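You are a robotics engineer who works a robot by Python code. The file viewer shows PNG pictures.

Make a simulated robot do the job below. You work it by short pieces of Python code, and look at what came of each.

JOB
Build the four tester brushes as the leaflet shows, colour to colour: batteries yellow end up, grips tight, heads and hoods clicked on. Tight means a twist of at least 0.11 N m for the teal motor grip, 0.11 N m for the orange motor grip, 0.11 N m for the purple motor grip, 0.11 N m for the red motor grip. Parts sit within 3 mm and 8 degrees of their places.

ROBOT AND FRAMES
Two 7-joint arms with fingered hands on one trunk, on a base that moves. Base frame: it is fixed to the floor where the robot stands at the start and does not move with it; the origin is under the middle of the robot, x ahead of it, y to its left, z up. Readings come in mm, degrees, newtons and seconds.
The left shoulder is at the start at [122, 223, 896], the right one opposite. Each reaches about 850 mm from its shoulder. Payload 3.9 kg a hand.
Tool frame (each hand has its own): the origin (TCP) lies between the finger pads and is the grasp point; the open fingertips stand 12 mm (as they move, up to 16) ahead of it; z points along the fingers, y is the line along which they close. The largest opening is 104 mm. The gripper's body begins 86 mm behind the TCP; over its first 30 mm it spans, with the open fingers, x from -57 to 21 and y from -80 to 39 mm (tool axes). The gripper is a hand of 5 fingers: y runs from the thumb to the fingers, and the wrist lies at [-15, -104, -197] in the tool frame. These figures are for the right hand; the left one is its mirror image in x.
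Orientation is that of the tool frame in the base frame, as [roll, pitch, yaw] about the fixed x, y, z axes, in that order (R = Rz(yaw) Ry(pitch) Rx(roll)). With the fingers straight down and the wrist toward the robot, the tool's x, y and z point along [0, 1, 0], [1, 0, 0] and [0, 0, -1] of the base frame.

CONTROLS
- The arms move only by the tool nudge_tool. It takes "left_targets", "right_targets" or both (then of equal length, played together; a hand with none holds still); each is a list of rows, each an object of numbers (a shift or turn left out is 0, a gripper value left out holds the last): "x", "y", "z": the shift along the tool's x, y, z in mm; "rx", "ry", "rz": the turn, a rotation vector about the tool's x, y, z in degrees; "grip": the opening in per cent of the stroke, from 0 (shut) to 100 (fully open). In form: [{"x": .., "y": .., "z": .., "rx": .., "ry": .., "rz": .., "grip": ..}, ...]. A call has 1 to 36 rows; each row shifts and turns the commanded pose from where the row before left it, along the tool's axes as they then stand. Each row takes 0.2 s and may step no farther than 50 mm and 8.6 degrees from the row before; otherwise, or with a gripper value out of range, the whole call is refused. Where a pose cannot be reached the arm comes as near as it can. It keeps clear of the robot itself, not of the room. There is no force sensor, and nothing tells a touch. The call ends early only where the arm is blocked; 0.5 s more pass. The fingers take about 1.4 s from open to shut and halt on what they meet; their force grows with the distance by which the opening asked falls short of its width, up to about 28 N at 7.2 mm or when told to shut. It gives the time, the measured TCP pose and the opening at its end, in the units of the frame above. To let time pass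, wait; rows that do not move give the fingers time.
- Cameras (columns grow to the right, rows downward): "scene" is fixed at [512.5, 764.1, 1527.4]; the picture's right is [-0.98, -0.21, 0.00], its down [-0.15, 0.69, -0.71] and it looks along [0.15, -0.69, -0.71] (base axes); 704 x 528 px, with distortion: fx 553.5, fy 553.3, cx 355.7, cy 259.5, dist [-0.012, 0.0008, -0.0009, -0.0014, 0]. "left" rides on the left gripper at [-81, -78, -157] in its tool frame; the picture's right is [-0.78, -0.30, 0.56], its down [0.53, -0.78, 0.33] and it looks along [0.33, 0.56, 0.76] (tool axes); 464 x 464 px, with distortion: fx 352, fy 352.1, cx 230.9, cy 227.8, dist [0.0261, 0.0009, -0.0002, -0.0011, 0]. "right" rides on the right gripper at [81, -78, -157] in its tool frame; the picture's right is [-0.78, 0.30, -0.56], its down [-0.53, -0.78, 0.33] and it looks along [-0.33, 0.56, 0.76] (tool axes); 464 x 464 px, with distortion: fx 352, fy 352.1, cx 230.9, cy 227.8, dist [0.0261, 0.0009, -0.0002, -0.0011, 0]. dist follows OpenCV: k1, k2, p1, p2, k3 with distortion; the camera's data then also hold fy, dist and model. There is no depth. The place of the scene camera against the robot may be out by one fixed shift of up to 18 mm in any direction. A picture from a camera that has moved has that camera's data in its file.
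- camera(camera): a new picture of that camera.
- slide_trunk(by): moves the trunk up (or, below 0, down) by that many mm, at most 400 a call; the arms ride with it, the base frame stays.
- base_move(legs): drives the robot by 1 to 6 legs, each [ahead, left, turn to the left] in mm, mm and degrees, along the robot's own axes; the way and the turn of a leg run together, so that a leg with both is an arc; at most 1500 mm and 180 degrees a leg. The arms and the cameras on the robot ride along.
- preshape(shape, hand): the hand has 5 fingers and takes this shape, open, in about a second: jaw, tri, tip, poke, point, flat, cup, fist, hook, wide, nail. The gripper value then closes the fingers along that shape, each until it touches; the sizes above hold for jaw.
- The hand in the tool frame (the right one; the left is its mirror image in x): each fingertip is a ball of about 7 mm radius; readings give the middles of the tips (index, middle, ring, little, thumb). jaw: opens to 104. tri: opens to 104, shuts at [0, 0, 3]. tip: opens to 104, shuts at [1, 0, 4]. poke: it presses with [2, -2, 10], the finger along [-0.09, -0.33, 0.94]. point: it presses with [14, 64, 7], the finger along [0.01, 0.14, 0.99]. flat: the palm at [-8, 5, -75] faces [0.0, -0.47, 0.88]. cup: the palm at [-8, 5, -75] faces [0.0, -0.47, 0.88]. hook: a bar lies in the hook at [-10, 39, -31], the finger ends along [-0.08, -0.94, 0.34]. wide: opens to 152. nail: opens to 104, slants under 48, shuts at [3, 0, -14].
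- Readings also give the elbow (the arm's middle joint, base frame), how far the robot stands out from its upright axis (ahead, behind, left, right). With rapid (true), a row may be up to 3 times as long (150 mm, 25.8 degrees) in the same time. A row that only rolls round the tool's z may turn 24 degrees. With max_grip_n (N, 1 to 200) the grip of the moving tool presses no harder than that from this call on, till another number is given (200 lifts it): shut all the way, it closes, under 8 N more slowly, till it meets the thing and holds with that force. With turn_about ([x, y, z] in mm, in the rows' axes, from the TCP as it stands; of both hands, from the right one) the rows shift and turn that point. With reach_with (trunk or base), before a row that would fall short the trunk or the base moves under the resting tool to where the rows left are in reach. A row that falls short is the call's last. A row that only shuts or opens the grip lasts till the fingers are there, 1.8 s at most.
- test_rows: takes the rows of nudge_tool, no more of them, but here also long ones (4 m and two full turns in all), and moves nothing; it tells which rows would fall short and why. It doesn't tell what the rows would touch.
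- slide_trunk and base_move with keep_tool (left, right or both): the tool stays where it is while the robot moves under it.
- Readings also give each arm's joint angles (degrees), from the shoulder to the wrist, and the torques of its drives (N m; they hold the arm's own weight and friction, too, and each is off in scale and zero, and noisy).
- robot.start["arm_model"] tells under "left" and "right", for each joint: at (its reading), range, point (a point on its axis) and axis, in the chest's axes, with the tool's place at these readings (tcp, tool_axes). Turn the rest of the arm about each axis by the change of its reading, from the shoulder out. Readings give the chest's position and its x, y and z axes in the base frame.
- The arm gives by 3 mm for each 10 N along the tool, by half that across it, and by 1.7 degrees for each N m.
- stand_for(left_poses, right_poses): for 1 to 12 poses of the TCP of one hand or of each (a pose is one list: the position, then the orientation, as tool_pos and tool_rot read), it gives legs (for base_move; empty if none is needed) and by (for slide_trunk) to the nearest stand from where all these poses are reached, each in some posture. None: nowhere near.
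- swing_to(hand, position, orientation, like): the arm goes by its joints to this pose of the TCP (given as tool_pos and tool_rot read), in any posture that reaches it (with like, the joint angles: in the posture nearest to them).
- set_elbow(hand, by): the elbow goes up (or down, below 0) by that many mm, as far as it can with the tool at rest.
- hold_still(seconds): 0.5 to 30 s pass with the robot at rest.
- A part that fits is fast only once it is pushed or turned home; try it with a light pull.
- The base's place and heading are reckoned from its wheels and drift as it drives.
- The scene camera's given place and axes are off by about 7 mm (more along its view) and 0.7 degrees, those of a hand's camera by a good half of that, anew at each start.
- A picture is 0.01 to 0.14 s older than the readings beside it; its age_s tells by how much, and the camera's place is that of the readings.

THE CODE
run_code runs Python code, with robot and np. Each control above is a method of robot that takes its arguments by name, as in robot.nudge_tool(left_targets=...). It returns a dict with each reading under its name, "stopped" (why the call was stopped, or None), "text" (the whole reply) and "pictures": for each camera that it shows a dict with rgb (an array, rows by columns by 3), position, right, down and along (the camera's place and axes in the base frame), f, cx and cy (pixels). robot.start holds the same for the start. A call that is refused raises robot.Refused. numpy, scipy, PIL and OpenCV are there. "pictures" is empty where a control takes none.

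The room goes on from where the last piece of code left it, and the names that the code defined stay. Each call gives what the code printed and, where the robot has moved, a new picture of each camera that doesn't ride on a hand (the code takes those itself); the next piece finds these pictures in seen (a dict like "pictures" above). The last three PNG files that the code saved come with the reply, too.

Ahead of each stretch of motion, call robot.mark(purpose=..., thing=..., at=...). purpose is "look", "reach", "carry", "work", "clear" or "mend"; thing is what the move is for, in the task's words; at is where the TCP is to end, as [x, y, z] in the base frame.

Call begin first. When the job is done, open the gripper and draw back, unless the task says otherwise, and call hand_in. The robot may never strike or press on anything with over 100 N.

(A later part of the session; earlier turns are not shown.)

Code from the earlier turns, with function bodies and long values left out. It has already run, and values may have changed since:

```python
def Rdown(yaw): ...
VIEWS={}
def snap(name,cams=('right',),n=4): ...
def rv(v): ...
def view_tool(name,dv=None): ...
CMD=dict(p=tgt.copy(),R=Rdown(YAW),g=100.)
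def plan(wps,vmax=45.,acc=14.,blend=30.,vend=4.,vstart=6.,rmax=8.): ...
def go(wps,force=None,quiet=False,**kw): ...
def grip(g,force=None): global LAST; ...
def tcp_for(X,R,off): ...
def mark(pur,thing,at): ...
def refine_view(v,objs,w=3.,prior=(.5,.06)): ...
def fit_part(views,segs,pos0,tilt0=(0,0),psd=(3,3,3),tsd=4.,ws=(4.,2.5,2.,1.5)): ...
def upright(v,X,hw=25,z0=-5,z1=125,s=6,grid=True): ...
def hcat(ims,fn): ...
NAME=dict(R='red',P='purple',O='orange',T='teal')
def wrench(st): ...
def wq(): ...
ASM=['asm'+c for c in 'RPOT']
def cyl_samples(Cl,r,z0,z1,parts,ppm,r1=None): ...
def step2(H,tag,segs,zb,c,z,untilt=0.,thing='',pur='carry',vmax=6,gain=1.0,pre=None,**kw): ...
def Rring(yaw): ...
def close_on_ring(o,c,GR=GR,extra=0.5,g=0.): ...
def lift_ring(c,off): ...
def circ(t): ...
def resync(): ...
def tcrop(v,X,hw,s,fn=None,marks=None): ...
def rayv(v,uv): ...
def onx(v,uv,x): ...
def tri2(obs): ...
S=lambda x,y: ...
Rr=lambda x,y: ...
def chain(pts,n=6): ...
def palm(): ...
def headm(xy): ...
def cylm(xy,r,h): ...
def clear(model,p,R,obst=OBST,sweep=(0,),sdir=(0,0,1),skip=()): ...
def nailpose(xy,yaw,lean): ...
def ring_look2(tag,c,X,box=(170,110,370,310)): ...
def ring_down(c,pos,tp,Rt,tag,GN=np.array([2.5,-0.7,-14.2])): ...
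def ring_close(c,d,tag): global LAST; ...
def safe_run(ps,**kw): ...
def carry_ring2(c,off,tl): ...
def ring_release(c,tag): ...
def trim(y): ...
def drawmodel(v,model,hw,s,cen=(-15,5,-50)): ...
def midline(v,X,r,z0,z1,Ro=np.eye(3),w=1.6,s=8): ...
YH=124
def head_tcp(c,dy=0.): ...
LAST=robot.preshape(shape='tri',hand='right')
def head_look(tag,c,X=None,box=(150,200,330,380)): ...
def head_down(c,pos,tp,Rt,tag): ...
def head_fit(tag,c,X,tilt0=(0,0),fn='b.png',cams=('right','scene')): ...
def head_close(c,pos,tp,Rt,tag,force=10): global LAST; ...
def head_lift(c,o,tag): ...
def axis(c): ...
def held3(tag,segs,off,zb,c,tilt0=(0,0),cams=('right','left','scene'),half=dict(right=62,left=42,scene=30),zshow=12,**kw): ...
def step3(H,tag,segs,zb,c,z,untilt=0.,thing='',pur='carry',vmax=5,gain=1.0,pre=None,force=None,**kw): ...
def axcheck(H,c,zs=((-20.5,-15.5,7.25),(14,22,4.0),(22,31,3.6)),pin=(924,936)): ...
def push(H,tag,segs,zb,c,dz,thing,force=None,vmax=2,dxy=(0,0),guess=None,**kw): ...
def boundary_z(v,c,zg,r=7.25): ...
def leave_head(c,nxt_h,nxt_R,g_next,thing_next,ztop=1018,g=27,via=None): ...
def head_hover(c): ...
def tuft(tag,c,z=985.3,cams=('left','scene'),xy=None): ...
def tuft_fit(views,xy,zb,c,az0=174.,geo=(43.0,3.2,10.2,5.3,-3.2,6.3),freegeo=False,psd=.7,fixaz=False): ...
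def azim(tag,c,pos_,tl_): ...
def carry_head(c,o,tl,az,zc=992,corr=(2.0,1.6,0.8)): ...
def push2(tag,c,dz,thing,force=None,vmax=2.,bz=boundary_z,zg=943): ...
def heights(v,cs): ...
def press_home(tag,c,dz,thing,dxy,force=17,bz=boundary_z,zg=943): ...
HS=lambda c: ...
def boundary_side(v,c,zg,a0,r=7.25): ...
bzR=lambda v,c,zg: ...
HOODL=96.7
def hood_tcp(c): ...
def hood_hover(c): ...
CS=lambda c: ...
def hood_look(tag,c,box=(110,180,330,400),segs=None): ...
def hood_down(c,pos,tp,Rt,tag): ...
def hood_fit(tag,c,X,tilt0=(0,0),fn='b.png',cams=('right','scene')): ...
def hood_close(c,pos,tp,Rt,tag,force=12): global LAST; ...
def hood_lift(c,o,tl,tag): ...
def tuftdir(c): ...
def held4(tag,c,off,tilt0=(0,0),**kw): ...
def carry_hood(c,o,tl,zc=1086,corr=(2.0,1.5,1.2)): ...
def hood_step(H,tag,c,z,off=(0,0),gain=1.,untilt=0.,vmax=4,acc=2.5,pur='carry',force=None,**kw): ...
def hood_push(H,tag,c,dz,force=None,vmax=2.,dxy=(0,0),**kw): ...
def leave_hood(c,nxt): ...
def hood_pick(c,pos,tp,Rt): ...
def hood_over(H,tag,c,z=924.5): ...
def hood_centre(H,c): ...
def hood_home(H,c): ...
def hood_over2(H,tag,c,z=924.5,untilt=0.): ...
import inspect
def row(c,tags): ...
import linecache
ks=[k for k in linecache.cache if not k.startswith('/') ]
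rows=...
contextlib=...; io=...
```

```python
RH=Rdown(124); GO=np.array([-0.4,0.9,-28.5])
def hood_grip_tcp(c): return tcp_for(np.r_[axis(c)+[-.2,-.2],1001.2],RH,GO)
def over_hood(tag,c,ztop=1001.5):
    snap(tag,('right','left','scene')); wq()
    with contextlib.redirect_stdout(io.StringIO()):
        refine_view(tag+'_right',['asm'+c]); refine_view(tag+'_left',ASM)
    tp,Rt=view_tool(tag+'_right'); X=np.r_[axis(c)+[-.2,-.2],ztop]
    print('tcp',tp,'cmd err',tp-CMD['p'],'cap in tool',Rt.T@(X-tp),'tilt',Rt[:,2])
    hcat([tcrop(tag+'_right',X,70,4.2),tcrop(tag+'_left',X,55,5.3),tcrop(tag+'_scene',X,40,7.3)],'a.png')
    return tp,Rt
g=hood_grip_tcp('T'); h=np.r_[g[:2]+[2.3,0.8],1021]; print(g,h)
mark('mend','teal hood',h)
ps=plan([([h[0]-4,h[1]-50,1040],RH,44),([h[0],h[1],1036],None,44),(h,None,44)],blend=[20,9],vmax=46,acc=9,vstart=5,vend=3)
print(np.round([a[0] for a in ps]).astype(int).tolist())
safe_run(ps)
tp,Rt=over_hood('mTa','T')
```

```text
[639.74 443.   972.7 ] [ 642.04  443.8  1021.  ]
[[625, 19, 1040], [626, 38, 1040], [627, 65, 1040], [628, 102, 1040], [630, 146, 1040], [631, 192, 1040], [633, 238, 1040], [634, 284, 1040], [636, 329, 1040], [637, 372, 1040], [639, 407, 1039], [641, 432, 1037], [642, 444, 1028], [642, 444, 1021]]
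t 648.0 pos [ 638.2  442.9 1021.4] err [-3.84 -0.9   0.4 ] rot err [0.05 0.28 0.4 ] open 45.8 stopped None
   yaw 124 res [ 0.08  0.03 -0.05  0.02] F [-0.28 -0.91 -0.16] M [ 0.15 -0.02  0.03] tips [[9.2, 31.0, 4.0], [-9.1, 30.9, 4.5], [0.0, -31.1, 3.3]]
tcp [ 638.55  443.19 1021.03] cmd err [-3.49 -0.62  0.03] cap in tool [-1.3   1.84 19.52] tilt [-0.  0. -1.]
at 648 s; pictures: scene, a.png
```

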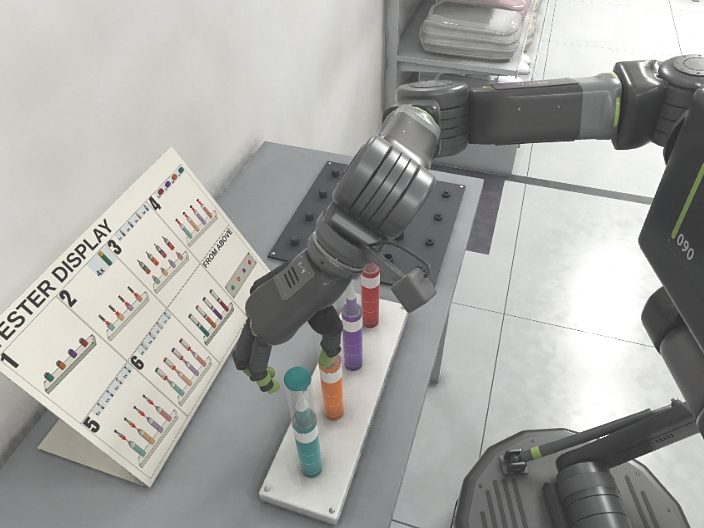

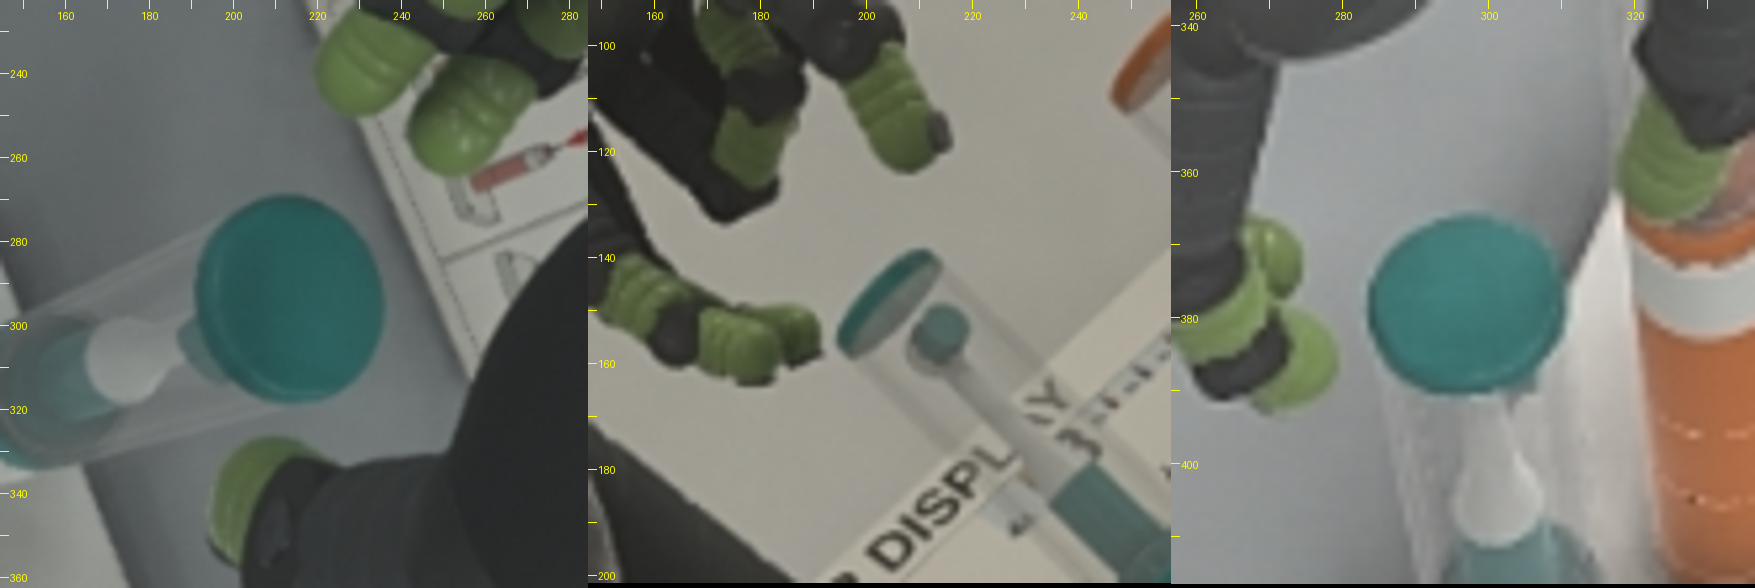

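```python
def regrip(c,tp,tag):
    g=hood_grip_tcp(c); p=CMD['p']+(g-tp); mark('mend',NAME[c]+' hood',p)
    go([(p,)],vmax=18,acc=6,vstart=5,vend=2.5)
    grip(0,force=12)
    snap(tag,('right','left','scene')); wq()
    tp,Rt=view_tool(tag+'_right')
    return held4(tag,c,Rt.T@(np.r_[axis(c)+[-.2,-.2],1001.3]-tp),(0,0),psd=(1.5,1.5,3))
H=regrip('T',tp,'mTb')
```

```text
t 649.4 pos [638.9 443.9 972. ] err [-4.33  0.28 -0.67] rot err [0.05 0.28 0.4 ] open 45.8 stopped None
t 651.1 pos [638.7 444.1 972.1] err [-4.53  0.48 -0.57] rot err [0.05 0.28 0.4 ] open 23.1 stopped None
 tips [[9.1, 16.1, 4.7], [-9.7, 17.8, 3.7], [-25.4, -7.6, -59.1], [-35.6, -7.4, -65.8], [1.1, -18.9, 3.0]]
   yaw 124 res [-0.01  0.07 -0.01 -0.01] F [ 0.01 -0.35 -0.27] M [0.06 0.04 0.06] tips [[9.1, 16.1, 4.7], [-9.7, 17.8, 3.7], [1.1, -18.9, 3.0]]
fit med 0.08 sd [0.08 0.06 0.07 0.06 0.06] n [('r', 76), ('r', 38), ('l', 21), ('l', 37), ('s', 59), ('s', 26)]
tcp [638.84 443.81 971.23] cmd err [-4.39  0.2  -1.44] | top [ 638.78  442.58 1002.11] in tool [ -0.89  -0.88 -30.87] tilt [ 0.37 -1.02] | bottom [640.49 443.21 905.43] OFF [-0.43 -0.17] top off [-2.14 -0.79]
at 651 s; pictures: scene, b.png
```

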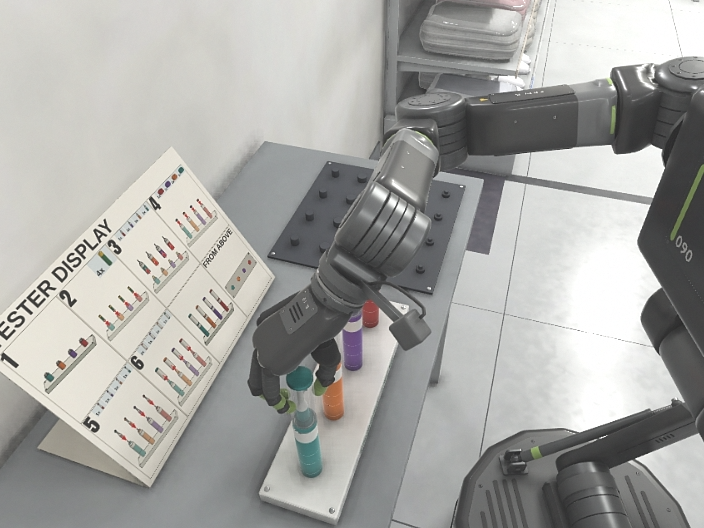

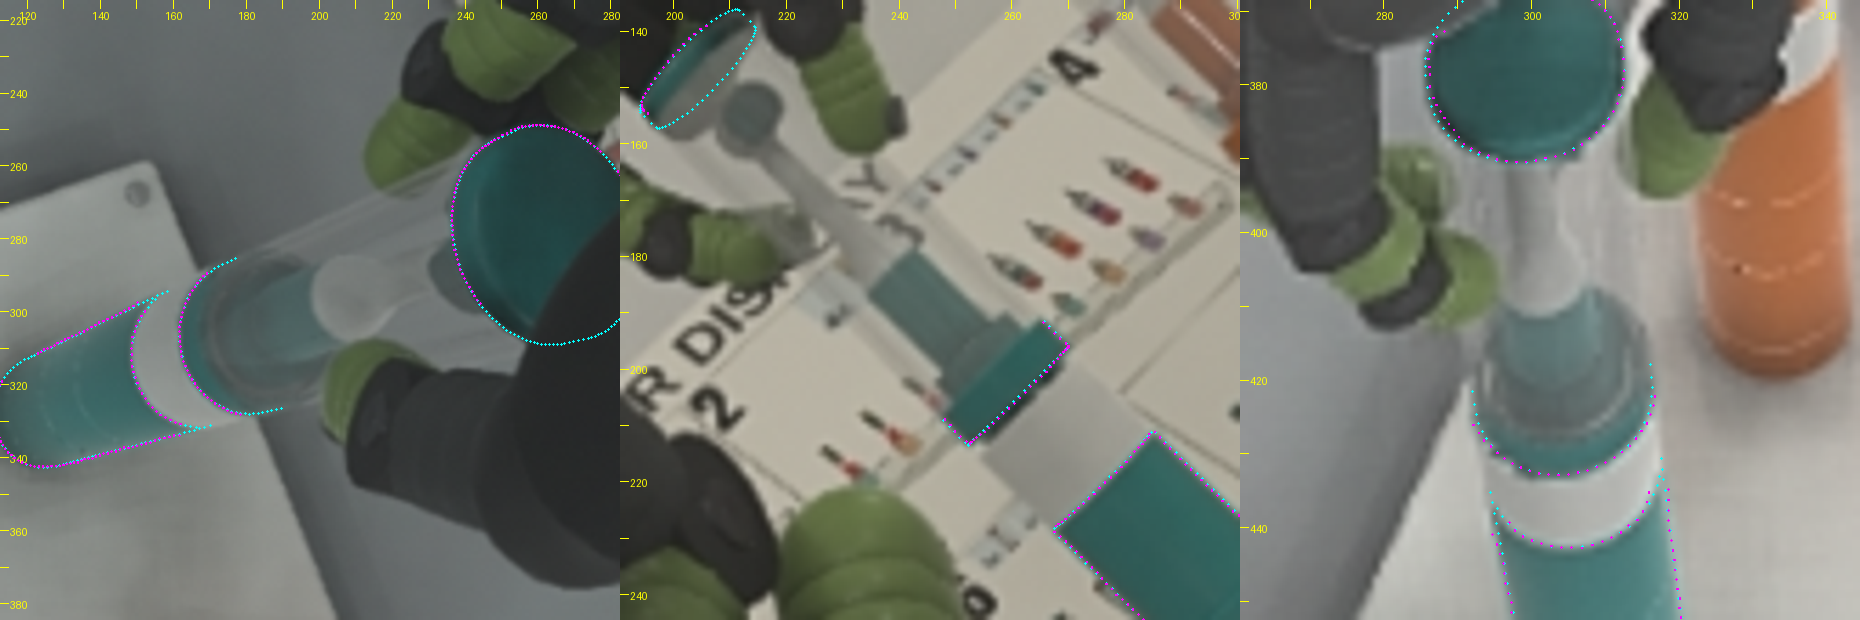

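```python
H=hood_push(H,'mTc','T',H['bot'][2]-893.5,force=18,dxy=(1.5,0.3),psd=(1.5,1.5,5))
print(CMD['p'])
```

```text
t 652.9 pos [640.4 445.2 967.7] err [-4.33  1.28  6.96] rot err [ 0.33 -0.14  0.3 ] open 20.9 stopped None
   yaw 124 res [-1.37  0.94 -1.09 -0.14] F [  0.02  -0.68 -15.67] M [ 0.18 -0.22 -0.01] tips [[8.6, 14.9, 3.9], [-9.0, 16.8, 4.0], [-0.5, -20.2, 2.8]]
fit med 0.09 sd [0.08 0.06 0.07 0.06 0.06] n [('r', 71), ('r', 43), ('l', 22), ('l', 38), ('s', 53), ('s', 26)]
tcp [640.2  444.45 967.48] cmd err [-4.53  0.53  6.74] | top [ 640.75  443.13 1000.59] in tool [ -1.23  -0.12 -33.12] tilt [0.16 0.07] | bottom [640.63 443.41 903.89] OFF [-0.28  0.03] top off [-0.17 -0.24]
[644.73 443.92 960.74]
at 653 s; pictures: scene, b.png
```

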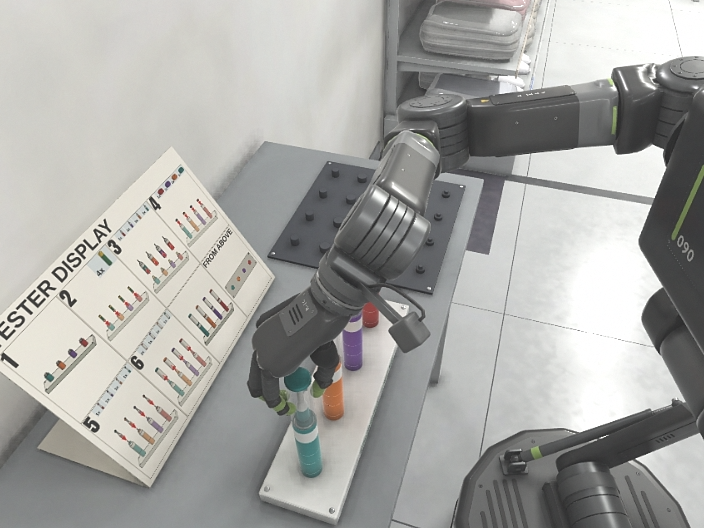

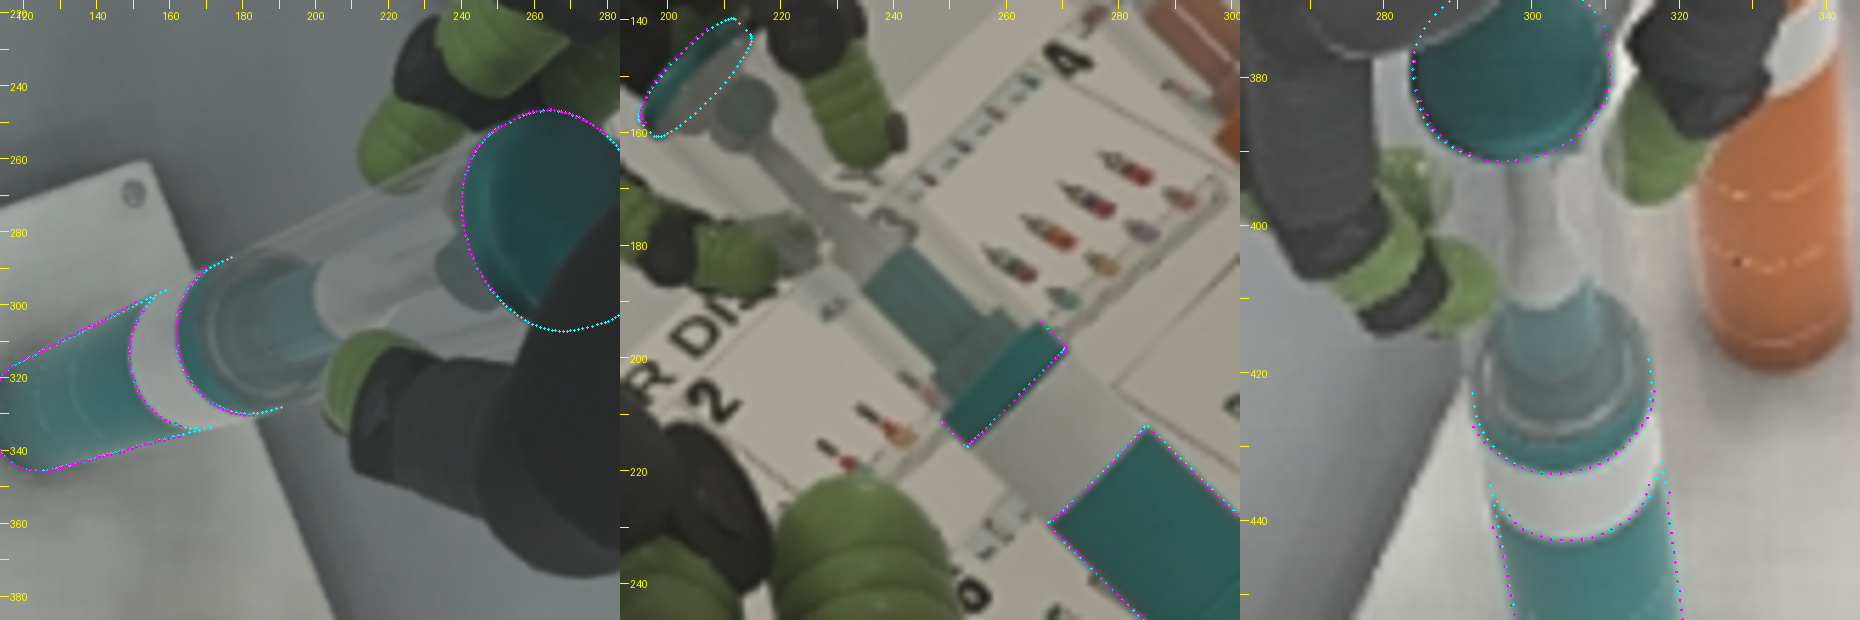

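```python
H=hood_push(H,'mTd','T',-12.5,force=12,vmax=3,psd=(1.5,1.5,5))
print(CMD['p'])
```

```text
t 654.1 pos [641.9 444.  969.9] err [-2.83  0.08 -3.34] rot err [-0.12  0.53  0.3 ] open 21.5 stopped None
   yaw 124 res [ 0.06 -0.59  0.25  0.02] F [ 1.06 -1.15  3.78] M [ 0.2  -0.08  0.05] tips [[9.7, 15.8, 2.9], [-9.0, 16.8, 4.0], [-0.5, -20.2, 2.8]]
fit med 0.1 sd [0.08 0.06 0.07 0.06 0.06] n [('r', 71), ('r', 43), ('l', 21), ('l', 37), ('s', 58), ('s', 27)]
tcp [641.04 444.34 969.65] cmd err [-3.7   0.42 -3.6 ] | top [ 641.23  443.36 1000.76] in tool [ -0.83  -0.64 -31.11] tilt [0.06 0.27] | bottom [640.78 443.46 904.06] OFF [-0.13  0.09] top off [ 0.32 -0.02]
[644.73 443.92 973.24]
at 654 s; pictures: scene, b.png
```

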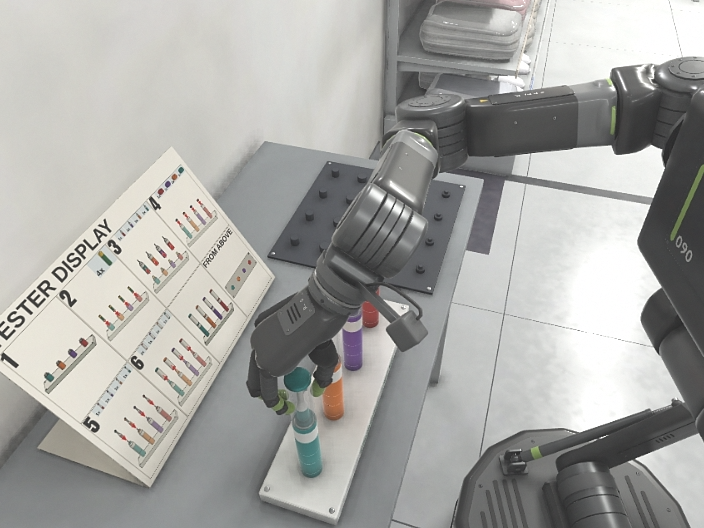

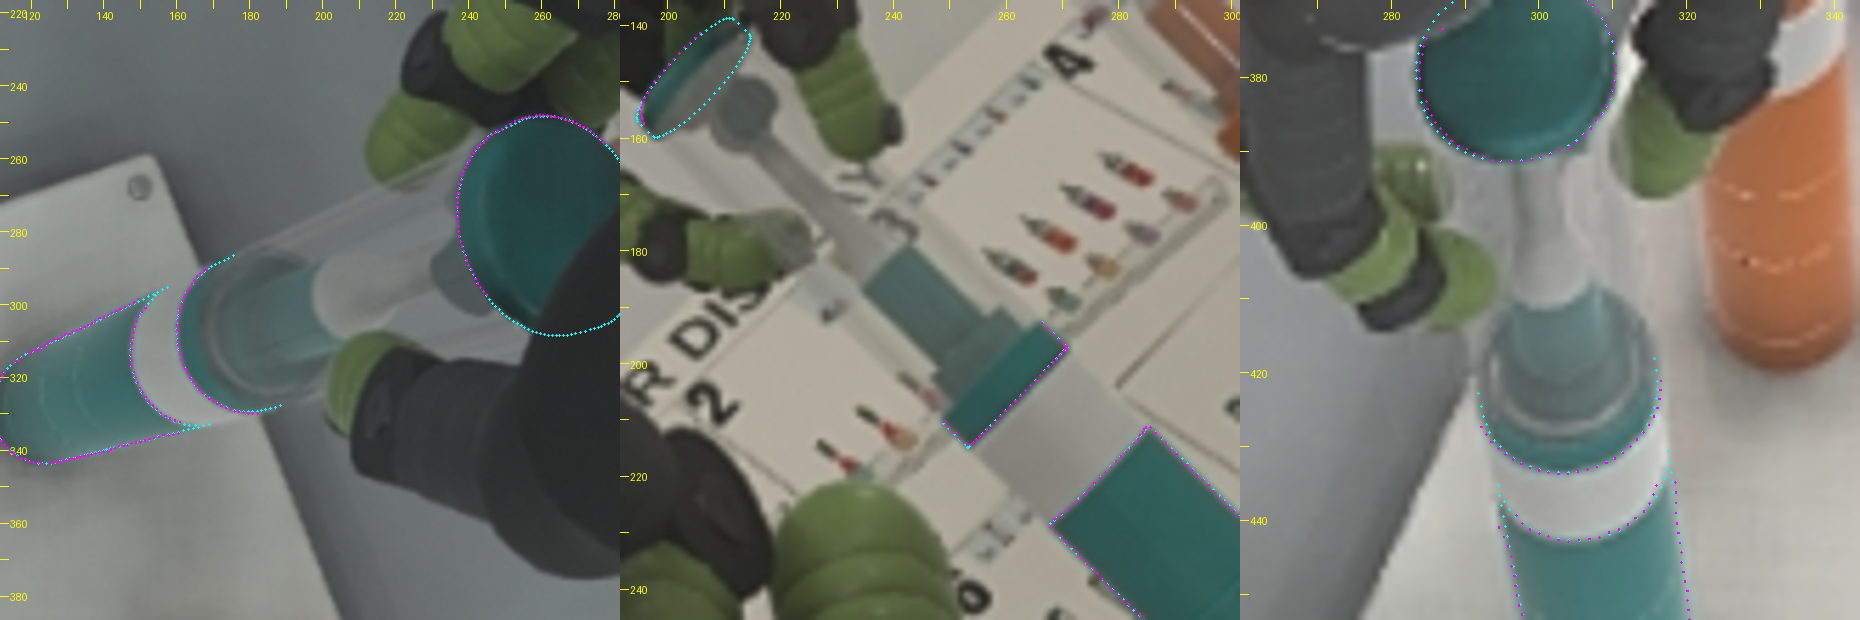

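```python
def let_go(c,dz=3.8):
    p0=CMD['p'].copy(); mark('clear',NAME[c]+' hood',[p0[0],p0[1],1034])
    go([(p0-[0,0,dz],)],vmax=4,acc=3,vstart=2,vend=1.5); grip(44); return p0
def check_hoods(tag,cs):
    with contextlib.redirect_stdout(io.StringIO()):
        refine_view(tag+'_left',ASM); refine_view(tag+'_scene',ASM)
        rs={c:fit_part([tag+'_left'],CS(c),np.r_[axis(c)+[0,-.4],1000.9],(0.3,0.2),psd=(.2,.2,4),tsd=.2)[0] for c in cs}
    print({c:round(float(p[2]),2) for c,p in rs.items()})
    hcat([upright(tag+'_left',np.r_[axis(c),903],18,-10,20,9) for c in cs],'b.png')
p0=let_go('T')
g=hood_grip_tcp('O'); h=np.r_[g[:2]+[3.0,0.4],1021]; mark('mend','orange hood',h)
ps=plan([([p0[0]-1,p0[1],1034],None,44),([h[0],h[1],1034],None,44),(h,None,44)],blend=[9,9],vmax=35,acc=8,vstart=5,vend=3)
print(np.round([a[0] for a in ps]).astype(int).tolist())
safe_run(ps)
tp,Rt=over_hood('mOa','O'); check_hoods('mOa','TOPR')
```

```text
t 654.8 pos [641.6 444.  969.6] err [-3.13  0.08  0.16] rot err [0.05 0.28 0.3 ] open 21.1 stopped None
t 656.5 pos [639.9 443.5 968.6] err [-4.83 -0.42 -0.84] rot err [0.05 0.28 0.3 ] open 46.1 stopped None
 tips [[7.6, 30.4, 3.8], [-7.9, 30.3, 3.9], [-24.2, -6.6, -56.6], [-36.1, -8.1, -63.4], [-0.1, -31.1, 3.9]]
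[[645, 444, 977], [644, 444, 991], [644, 444, 1012], [643, 436, 1034], [639, 406, 1034], [636, 381, 1034], [634, 362, 1034], [633, 354, 1027], [633, 354, 1021]]
t 658.7 pos [ 629.8  353.7 1021.3] err [-3.16 -0.21  0.3 ] rot err [0.05 0.28 0.3 ] open 45.8 stopped None
   yaw 124 res [ 0.14  0.09  0.01 -0.06] F [-0.19 -1.18  0.29] M [0.17 0.04 0.16] tips [[7.6, 30.4, 3.8], [-7.9, 30.3, 3.9], [-0.1, -31.1, 3.9]]
tcp [ 628.96  354.46 1020.04] cmd err [-4.    0.55 -0.96] cap in tool [-1.83  1.25 18.53] tilt [-0.  0. -1.]
{'T': 1000.58, 'O': 1001.61, 'P': 1000.61, 'R': 1000.53}
at 659 s; pictures: scene, a.png, b.png
```

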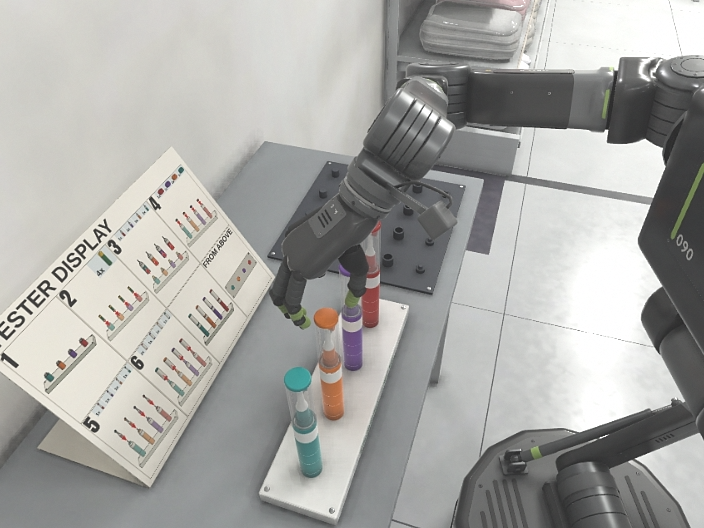

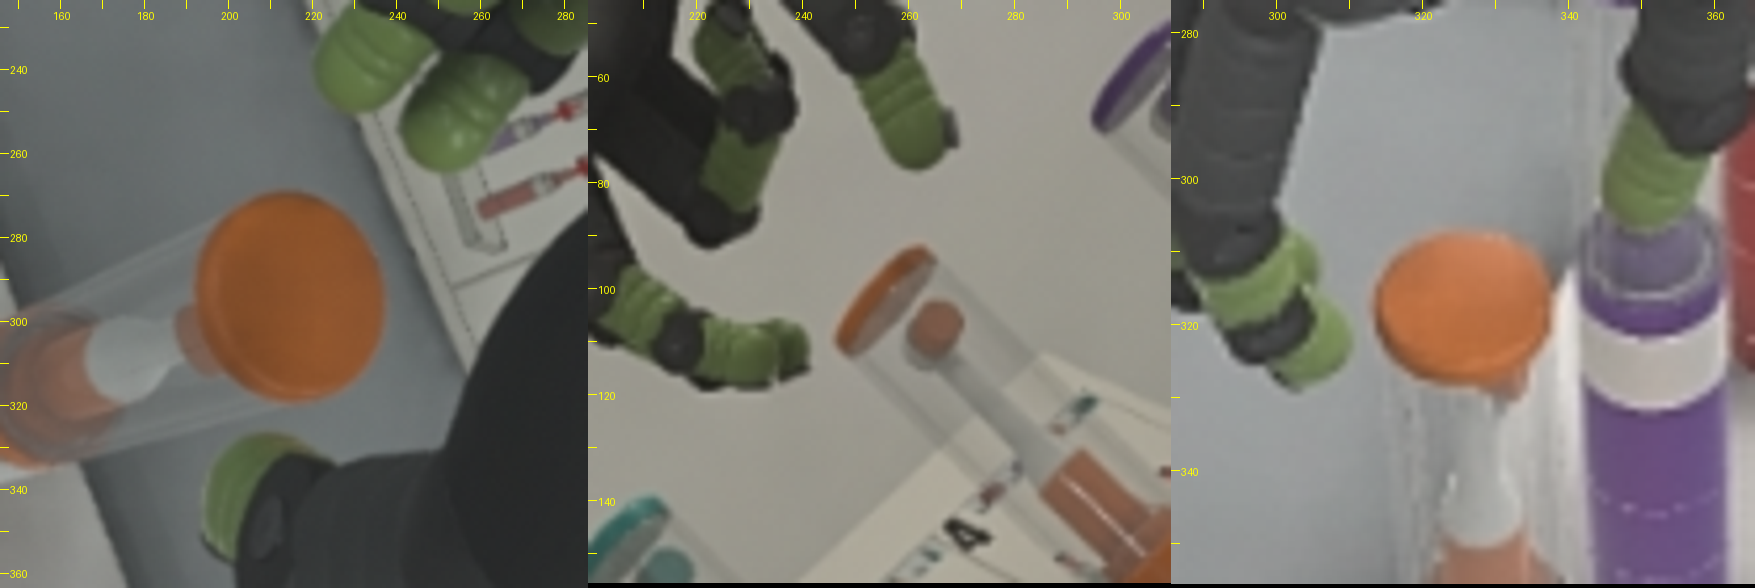

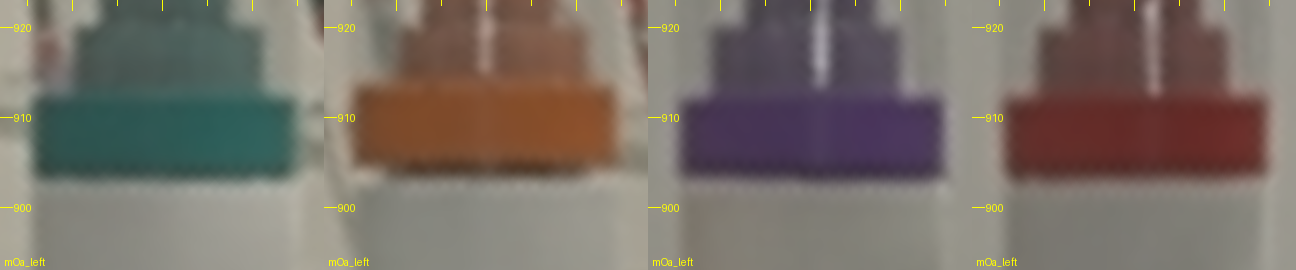

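```python
print(CMD['p'],CMD['g'],[k for k in VIEWS if k.startswith('m')][-6:])
tp,Rt=over_hood('mOa2','O')
```

```text
[ 632.96  353.91 1021.  ] 44.0 ['mTd_right', 'mTd_left', 'mTd_scene', 'mOa_right', 'mOa_left', 'mOa_scene']
   yaw 124 res [ 0.14  0.09  0.01 -0.06] F [-0.19 -1.18  0.29] M [0.17 0.04 0.16] tips [[7.6, 30.4, 3.8], [-7.9, 30.3, 3.9], [-0.1, -31.1, 3.9]]
tcp [ 628.95  354.47 1020.08] cmd err [-4.01  0.56 -0.92] cap in tool [-1.84  1.25 18.56] tilt [-0.  0. -1.]
at 659 s; pictures: a.png
```

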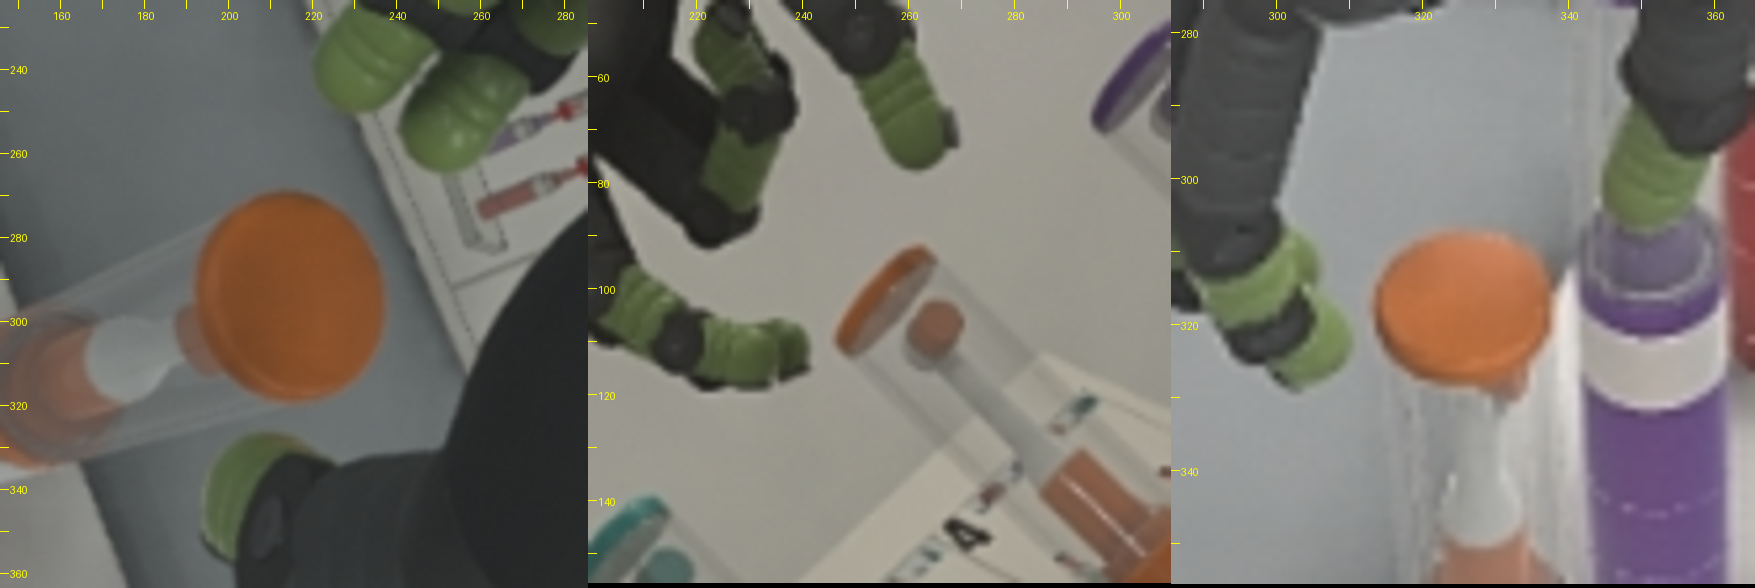

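```python
GO=np.array([-0.7,-0.1,-28.0])
H=regrip('O',tp+[-0.5,0,0],'mOb')
```

```text
t 660.0 pos [632.  353.9 972.5] err [-3.13  0.15 -1.62] rot err [0.05 0.28 0.3 ] open 45.8 stopped None
t 661.5 pos [632.1 353.7 972.9] err [-3.03 -0.05 -1.22] rot err [0.05 0.28 0.3 ] open 24.2 stopped None
 tips [[8.6, 17.4, 4.4], [-9.4, 15.9, 3.8], [-26.1, -7.2, -55.8], [-35.5, -8.1, -63.2], [-0.8, -21.6, 2.8]]
   yaw 124 res [ 0.02 -0.    0.03 -0.  ] F [-0.02  0.39 -0.56] M [-0.01 -0.05 -0.01] tips [[8.6, 17.4, 4.4], [-9.4, 15.9, 3.8], [-0.8, -21.6, 2.8]]
fit med 0.19 sd [0.09 0.07 0.1  0.07 0.07] n [('r', 108), ('r', 51), ('l', 40), ('l', 39), ('s', 59), ('s', 30)]
tcp [632.09 353.41 972.75] cmd err [-3.04 -0.34 -1.38] | top [ 628.94  353.08 1002.06] in tool [  1.61  -2.88 -29.3 ] tilt [ 0.64 -0.91] | bottom [630.47 354.17 905.38] OFF [-0.66  0.29] top off [-2.19 -0.8 ]
at 662 s; pictures: scene, b.png
```

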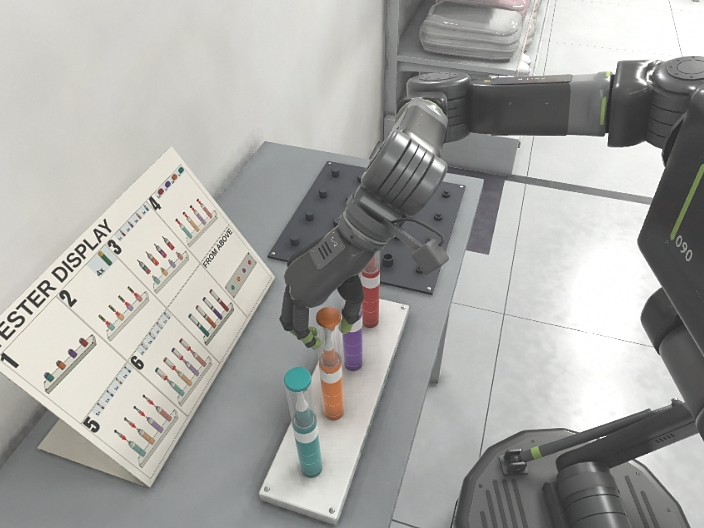

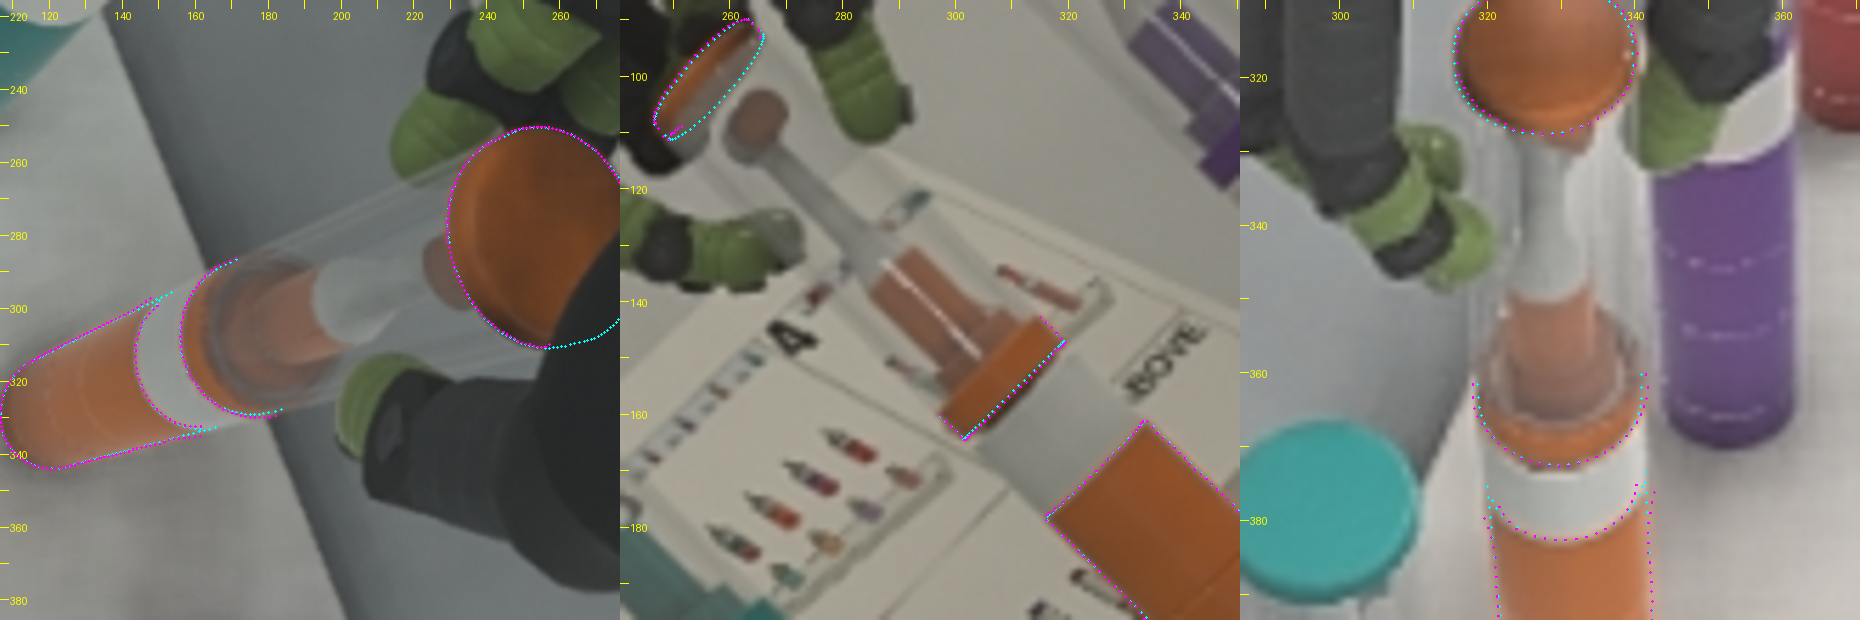

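```python
H=hood_push(H,'mOc','O',H['bot'][2]-893.5,force=18,dxy=(1.3,0.4),psd=(1.5,1.5,5))
print(CMD['p'])
e=H['tp'][2]-CMD['p'][2]
if H['bot'][2]<904.3 and wrench(LAST)[1][2]<-10:
    H=hood_push(H,'mOd','O',-(min(e,7.0)+5.5),force=12,vmax=3,psd=(1.5,1.5,5))
```

```text
t 663.3 pos [632.7 354.6 970. ] err [-3.73  0.45  7.75] rot err [ 0.33 -0.14  0.4 ] open 20.9 stopped None
   yaw 124 res [-1.43  1.02 -0.64 -0.13] F [  1.35   3.47 -16.14] M [-0.19  0.    0.  ] tips [[9.1, 15.7, 3.1], [-10.0, 13.8, 2.7], [0.5, -21.2, 3.2]]
fit med 0.1 sd [0.08 0.06 0.09 0.07 0.06] n [('r', 100), ('r', 53), ('l', 39), ('l', 37), ('s', 59), ('s', 29)]
tcp [632.68 354.09 969.63] cmd err [-3.75 -0.06  7.38] | top [ 630.99  354.17 1000.56] in tool [  1.14  -1.2  -30.93] tilt [-0.08  0.12] | bottom [630.78 354.04 903.86] OFF [-0.35  0.16] top off [-0.14  0.29]
[636.43 354.15 962.25]
t 664.8 pos [633.5 353.9 972.7] err [-2.93 -0.25 -2.05] rot err [-0.03  0.22  0.3 ] open 20.2 stopped None
   yaw 124 res [-0.05 -0.58  0.26  0.04] F [1.01 1.08 3.48] M [-0.17 -0.1  -0.12] tips [[8.1, 16.3, 5.2], [-7.4, 15.2, 3.1], [-0.3, -21.7, 3.1]]
fit med 0.09 sd [0.08 0.06 0.08 0.07 0.06] n [('r', 108), ('r', 51), ('l', 39), ('l', 39), ('s', 59), ('s', 29)]
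tcp [633.35 353.58 971.83] cmd err [-3.08 -0.57 -2.92] | top [ 631.2   353.74 1000.42] in tool [  1.42  -1.81 -28.58] tilt [0.09 0.19] | bottom [630.89 353.9  903.72] OFF [-0.24  0.02] top off [ 0.07 -0.13]
at 665 s; pictures: scene, b.png
```

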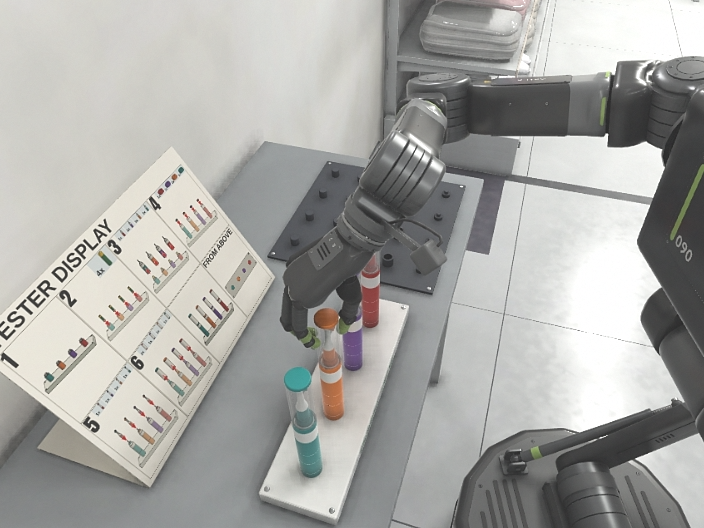

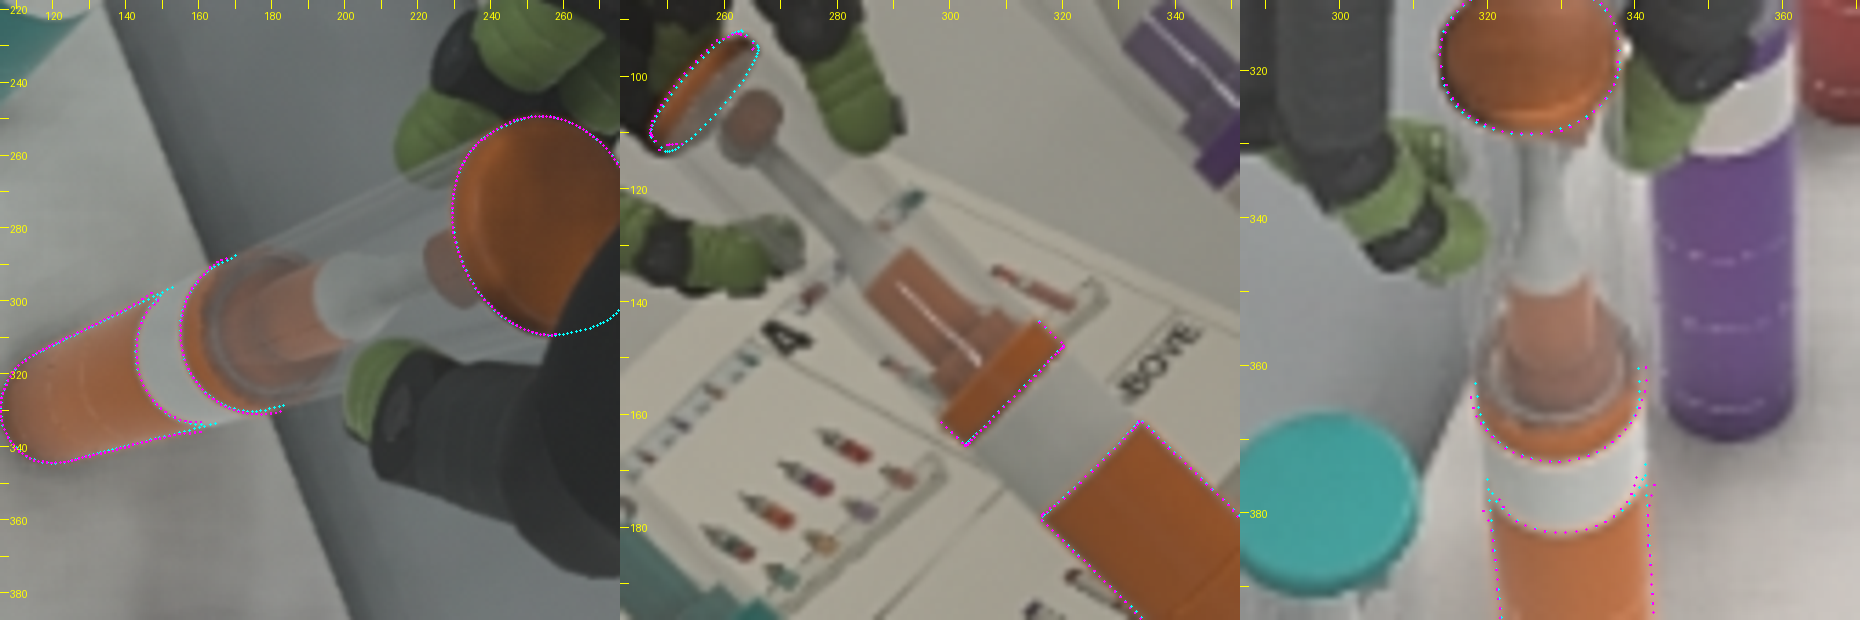

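```python
p0=let_go('O')
GO=np.array([-0.4,0.4,-28.0])
g=hood_grip_tcp('P'); h=np.r_[g[:2]+[3.2,0.0],1021]; mark('work','purple hood',h)
ps=plan([([p0[0]-1,p0[1],1034],None,44),([h[0],h[1],1034],None,44),(h,None,44)],blend=[9,9],vmax=35,acc=8,vstart=5,vend=3)
safe_run(ps)
tp,Rt=over_hood('mPa','P',1000.7); check_hoods('mPa','TOPR')
```

```text
t 666.2 pos [634.1 353.8 970.5] err [-2.33 -0.35 -0.45] rot err [0.05 0.28 0.3 ] open 20.9 stopped None
t 668.6 pos [633.2 354.3 970.6] err [-3.23  0.15 -0.35] rot err [-0.    0.36  0.3 ] open 45.3 stopped None
 tips [[8.9, 29.6, 4.4], [-8.9, 30.1, 3.6], [-25.2, -7.9, -54.4], [-35.3, -8.1, -61.9], [0.9, -30.5, 2.6]]
t 671.0 pos [ 621.2  261.7 1019.3] err [-2.49 -2.67 -1.7 ] rot err [-0.    0.36  0.3 ] open 45.3 stopped None
   yaw 124 res [ 0.15 -0.07  0.02  0.04] F [-0.34  1.38 -1.05] M [-0.15 -0.19 -0.17] tips [[8.9, 29.6, 4.4], [-8.9, 30.1, 3.6], [0.9, -30.5, 2.6]]
tcp [ 621.4   263.07 1019.22] cmd err [-2.29 -1.3  -1.78] cap in tool [ 1.11  0.44 18.52] tilt [-0.01  0.   -1.  ]
{'T': 1000.43, 'O': 1000.45, 'P': 1000.71, 'R': 1000.59}
at 671 s; pictures: scene, a.png, b.png
```

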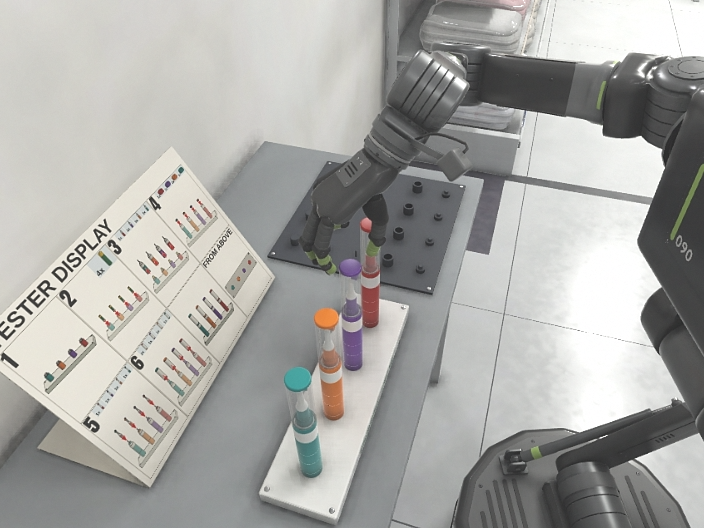

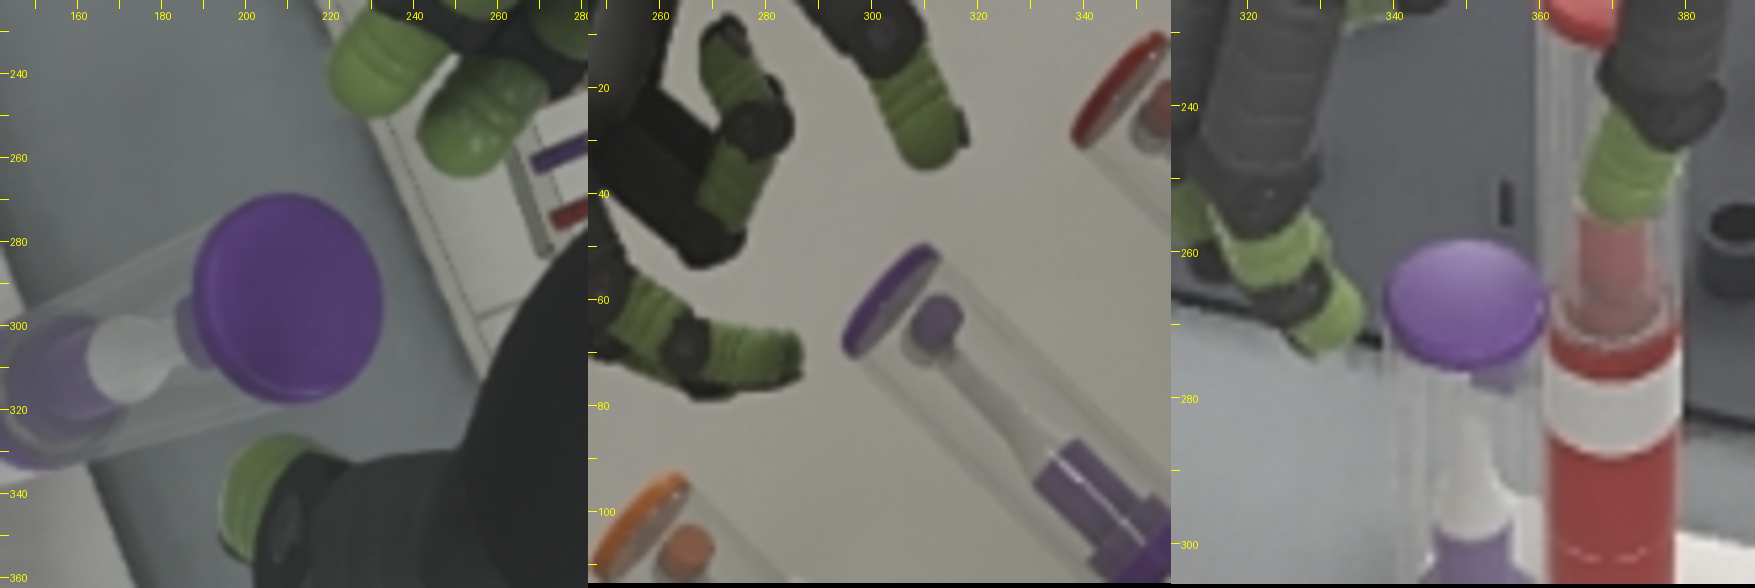

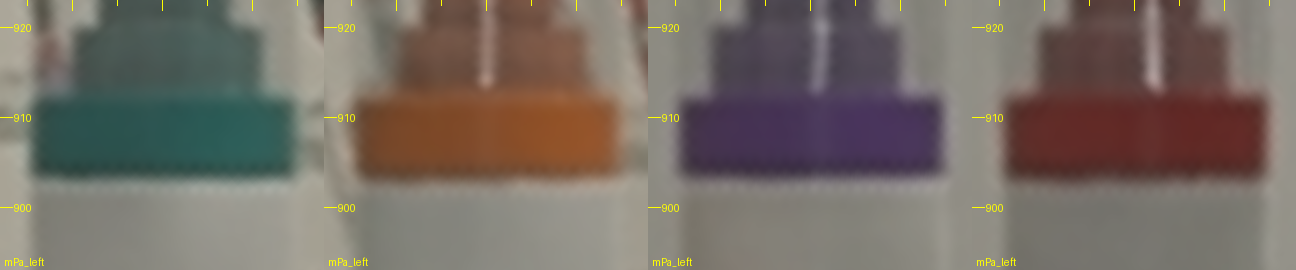

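```python
def regrip2(c,tp,tag):
    g=hood_grip_tcp(c); p=CMD['p']+(g-tp); mark('work',NAME[c]+' hood',p)
    go([(p,)],vmax=18,acc=6,vstart=5,vend=2.5)
    grip(0,force=10)
    snap(tag,('right','left','scene')); wq()
    tp,Rt=view_tool(tag+'_right')
    return held4(tag,c,Rt.T@(np.r_[axis(c)+[-.2,-.2],1000.8]-tp),(0,0),psd=(1.5,1.5,3))
H=regrip2('P',tp,'mPb'); print(wrench(LAST)[1])
```

```text
t 672.3 pos [619.5 264.2 974.6] err [-3.28 -1.47 -0.38] rot err [-0.    0.36  0.3 ] open 45.3 stopped None
t 673.8 pos [618.6 265.1 974. ] err [-4.18 -0.57 -0.98] rot err [-0.    0.36  0.3 ] open 24.5 stopped None
 tips [[9.7, 19.1, 4.0], [-7.8, 19.4, 3.9], [-25.2, -7.0, -57.5], [-36.3, -7.6, -64.3], [0.1, -19.2, 3.5]]
   yaw 124 res [ 0.13 -0.    0.13 -0.01] F [-0.08 -0.43 -0.29] M [ 0.2  -0.06  0.1 ] tips [[9.7, 19.1, 4.0], [-7.8, 19.4, 3.9], [0.1, -19.2, 3.5]]
fit med 0.09 sd [0.09 0.06 0.07 0.07 0.07] n [('r', 73), ('r', 44), ('l', 16), ('l', 30), ('s', 50), ('s', 23)]
tcp [619.34 264.76 973.54] cmd err [-3.44 -0.9  -1.44] | top [ 621.03  264.73 1000.95] in tool [ -0.9    1.26 -27.41] tilt [-0.03  0.11] | bottom [620.85 264.67 904.25] OFF [-0.39  0.21] top off [-0.21  0.27]
[-0.08 -0.43 -0.29  0.2  -0.06  0.1 ]
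at 674 s; pictures: scene, b.png
```

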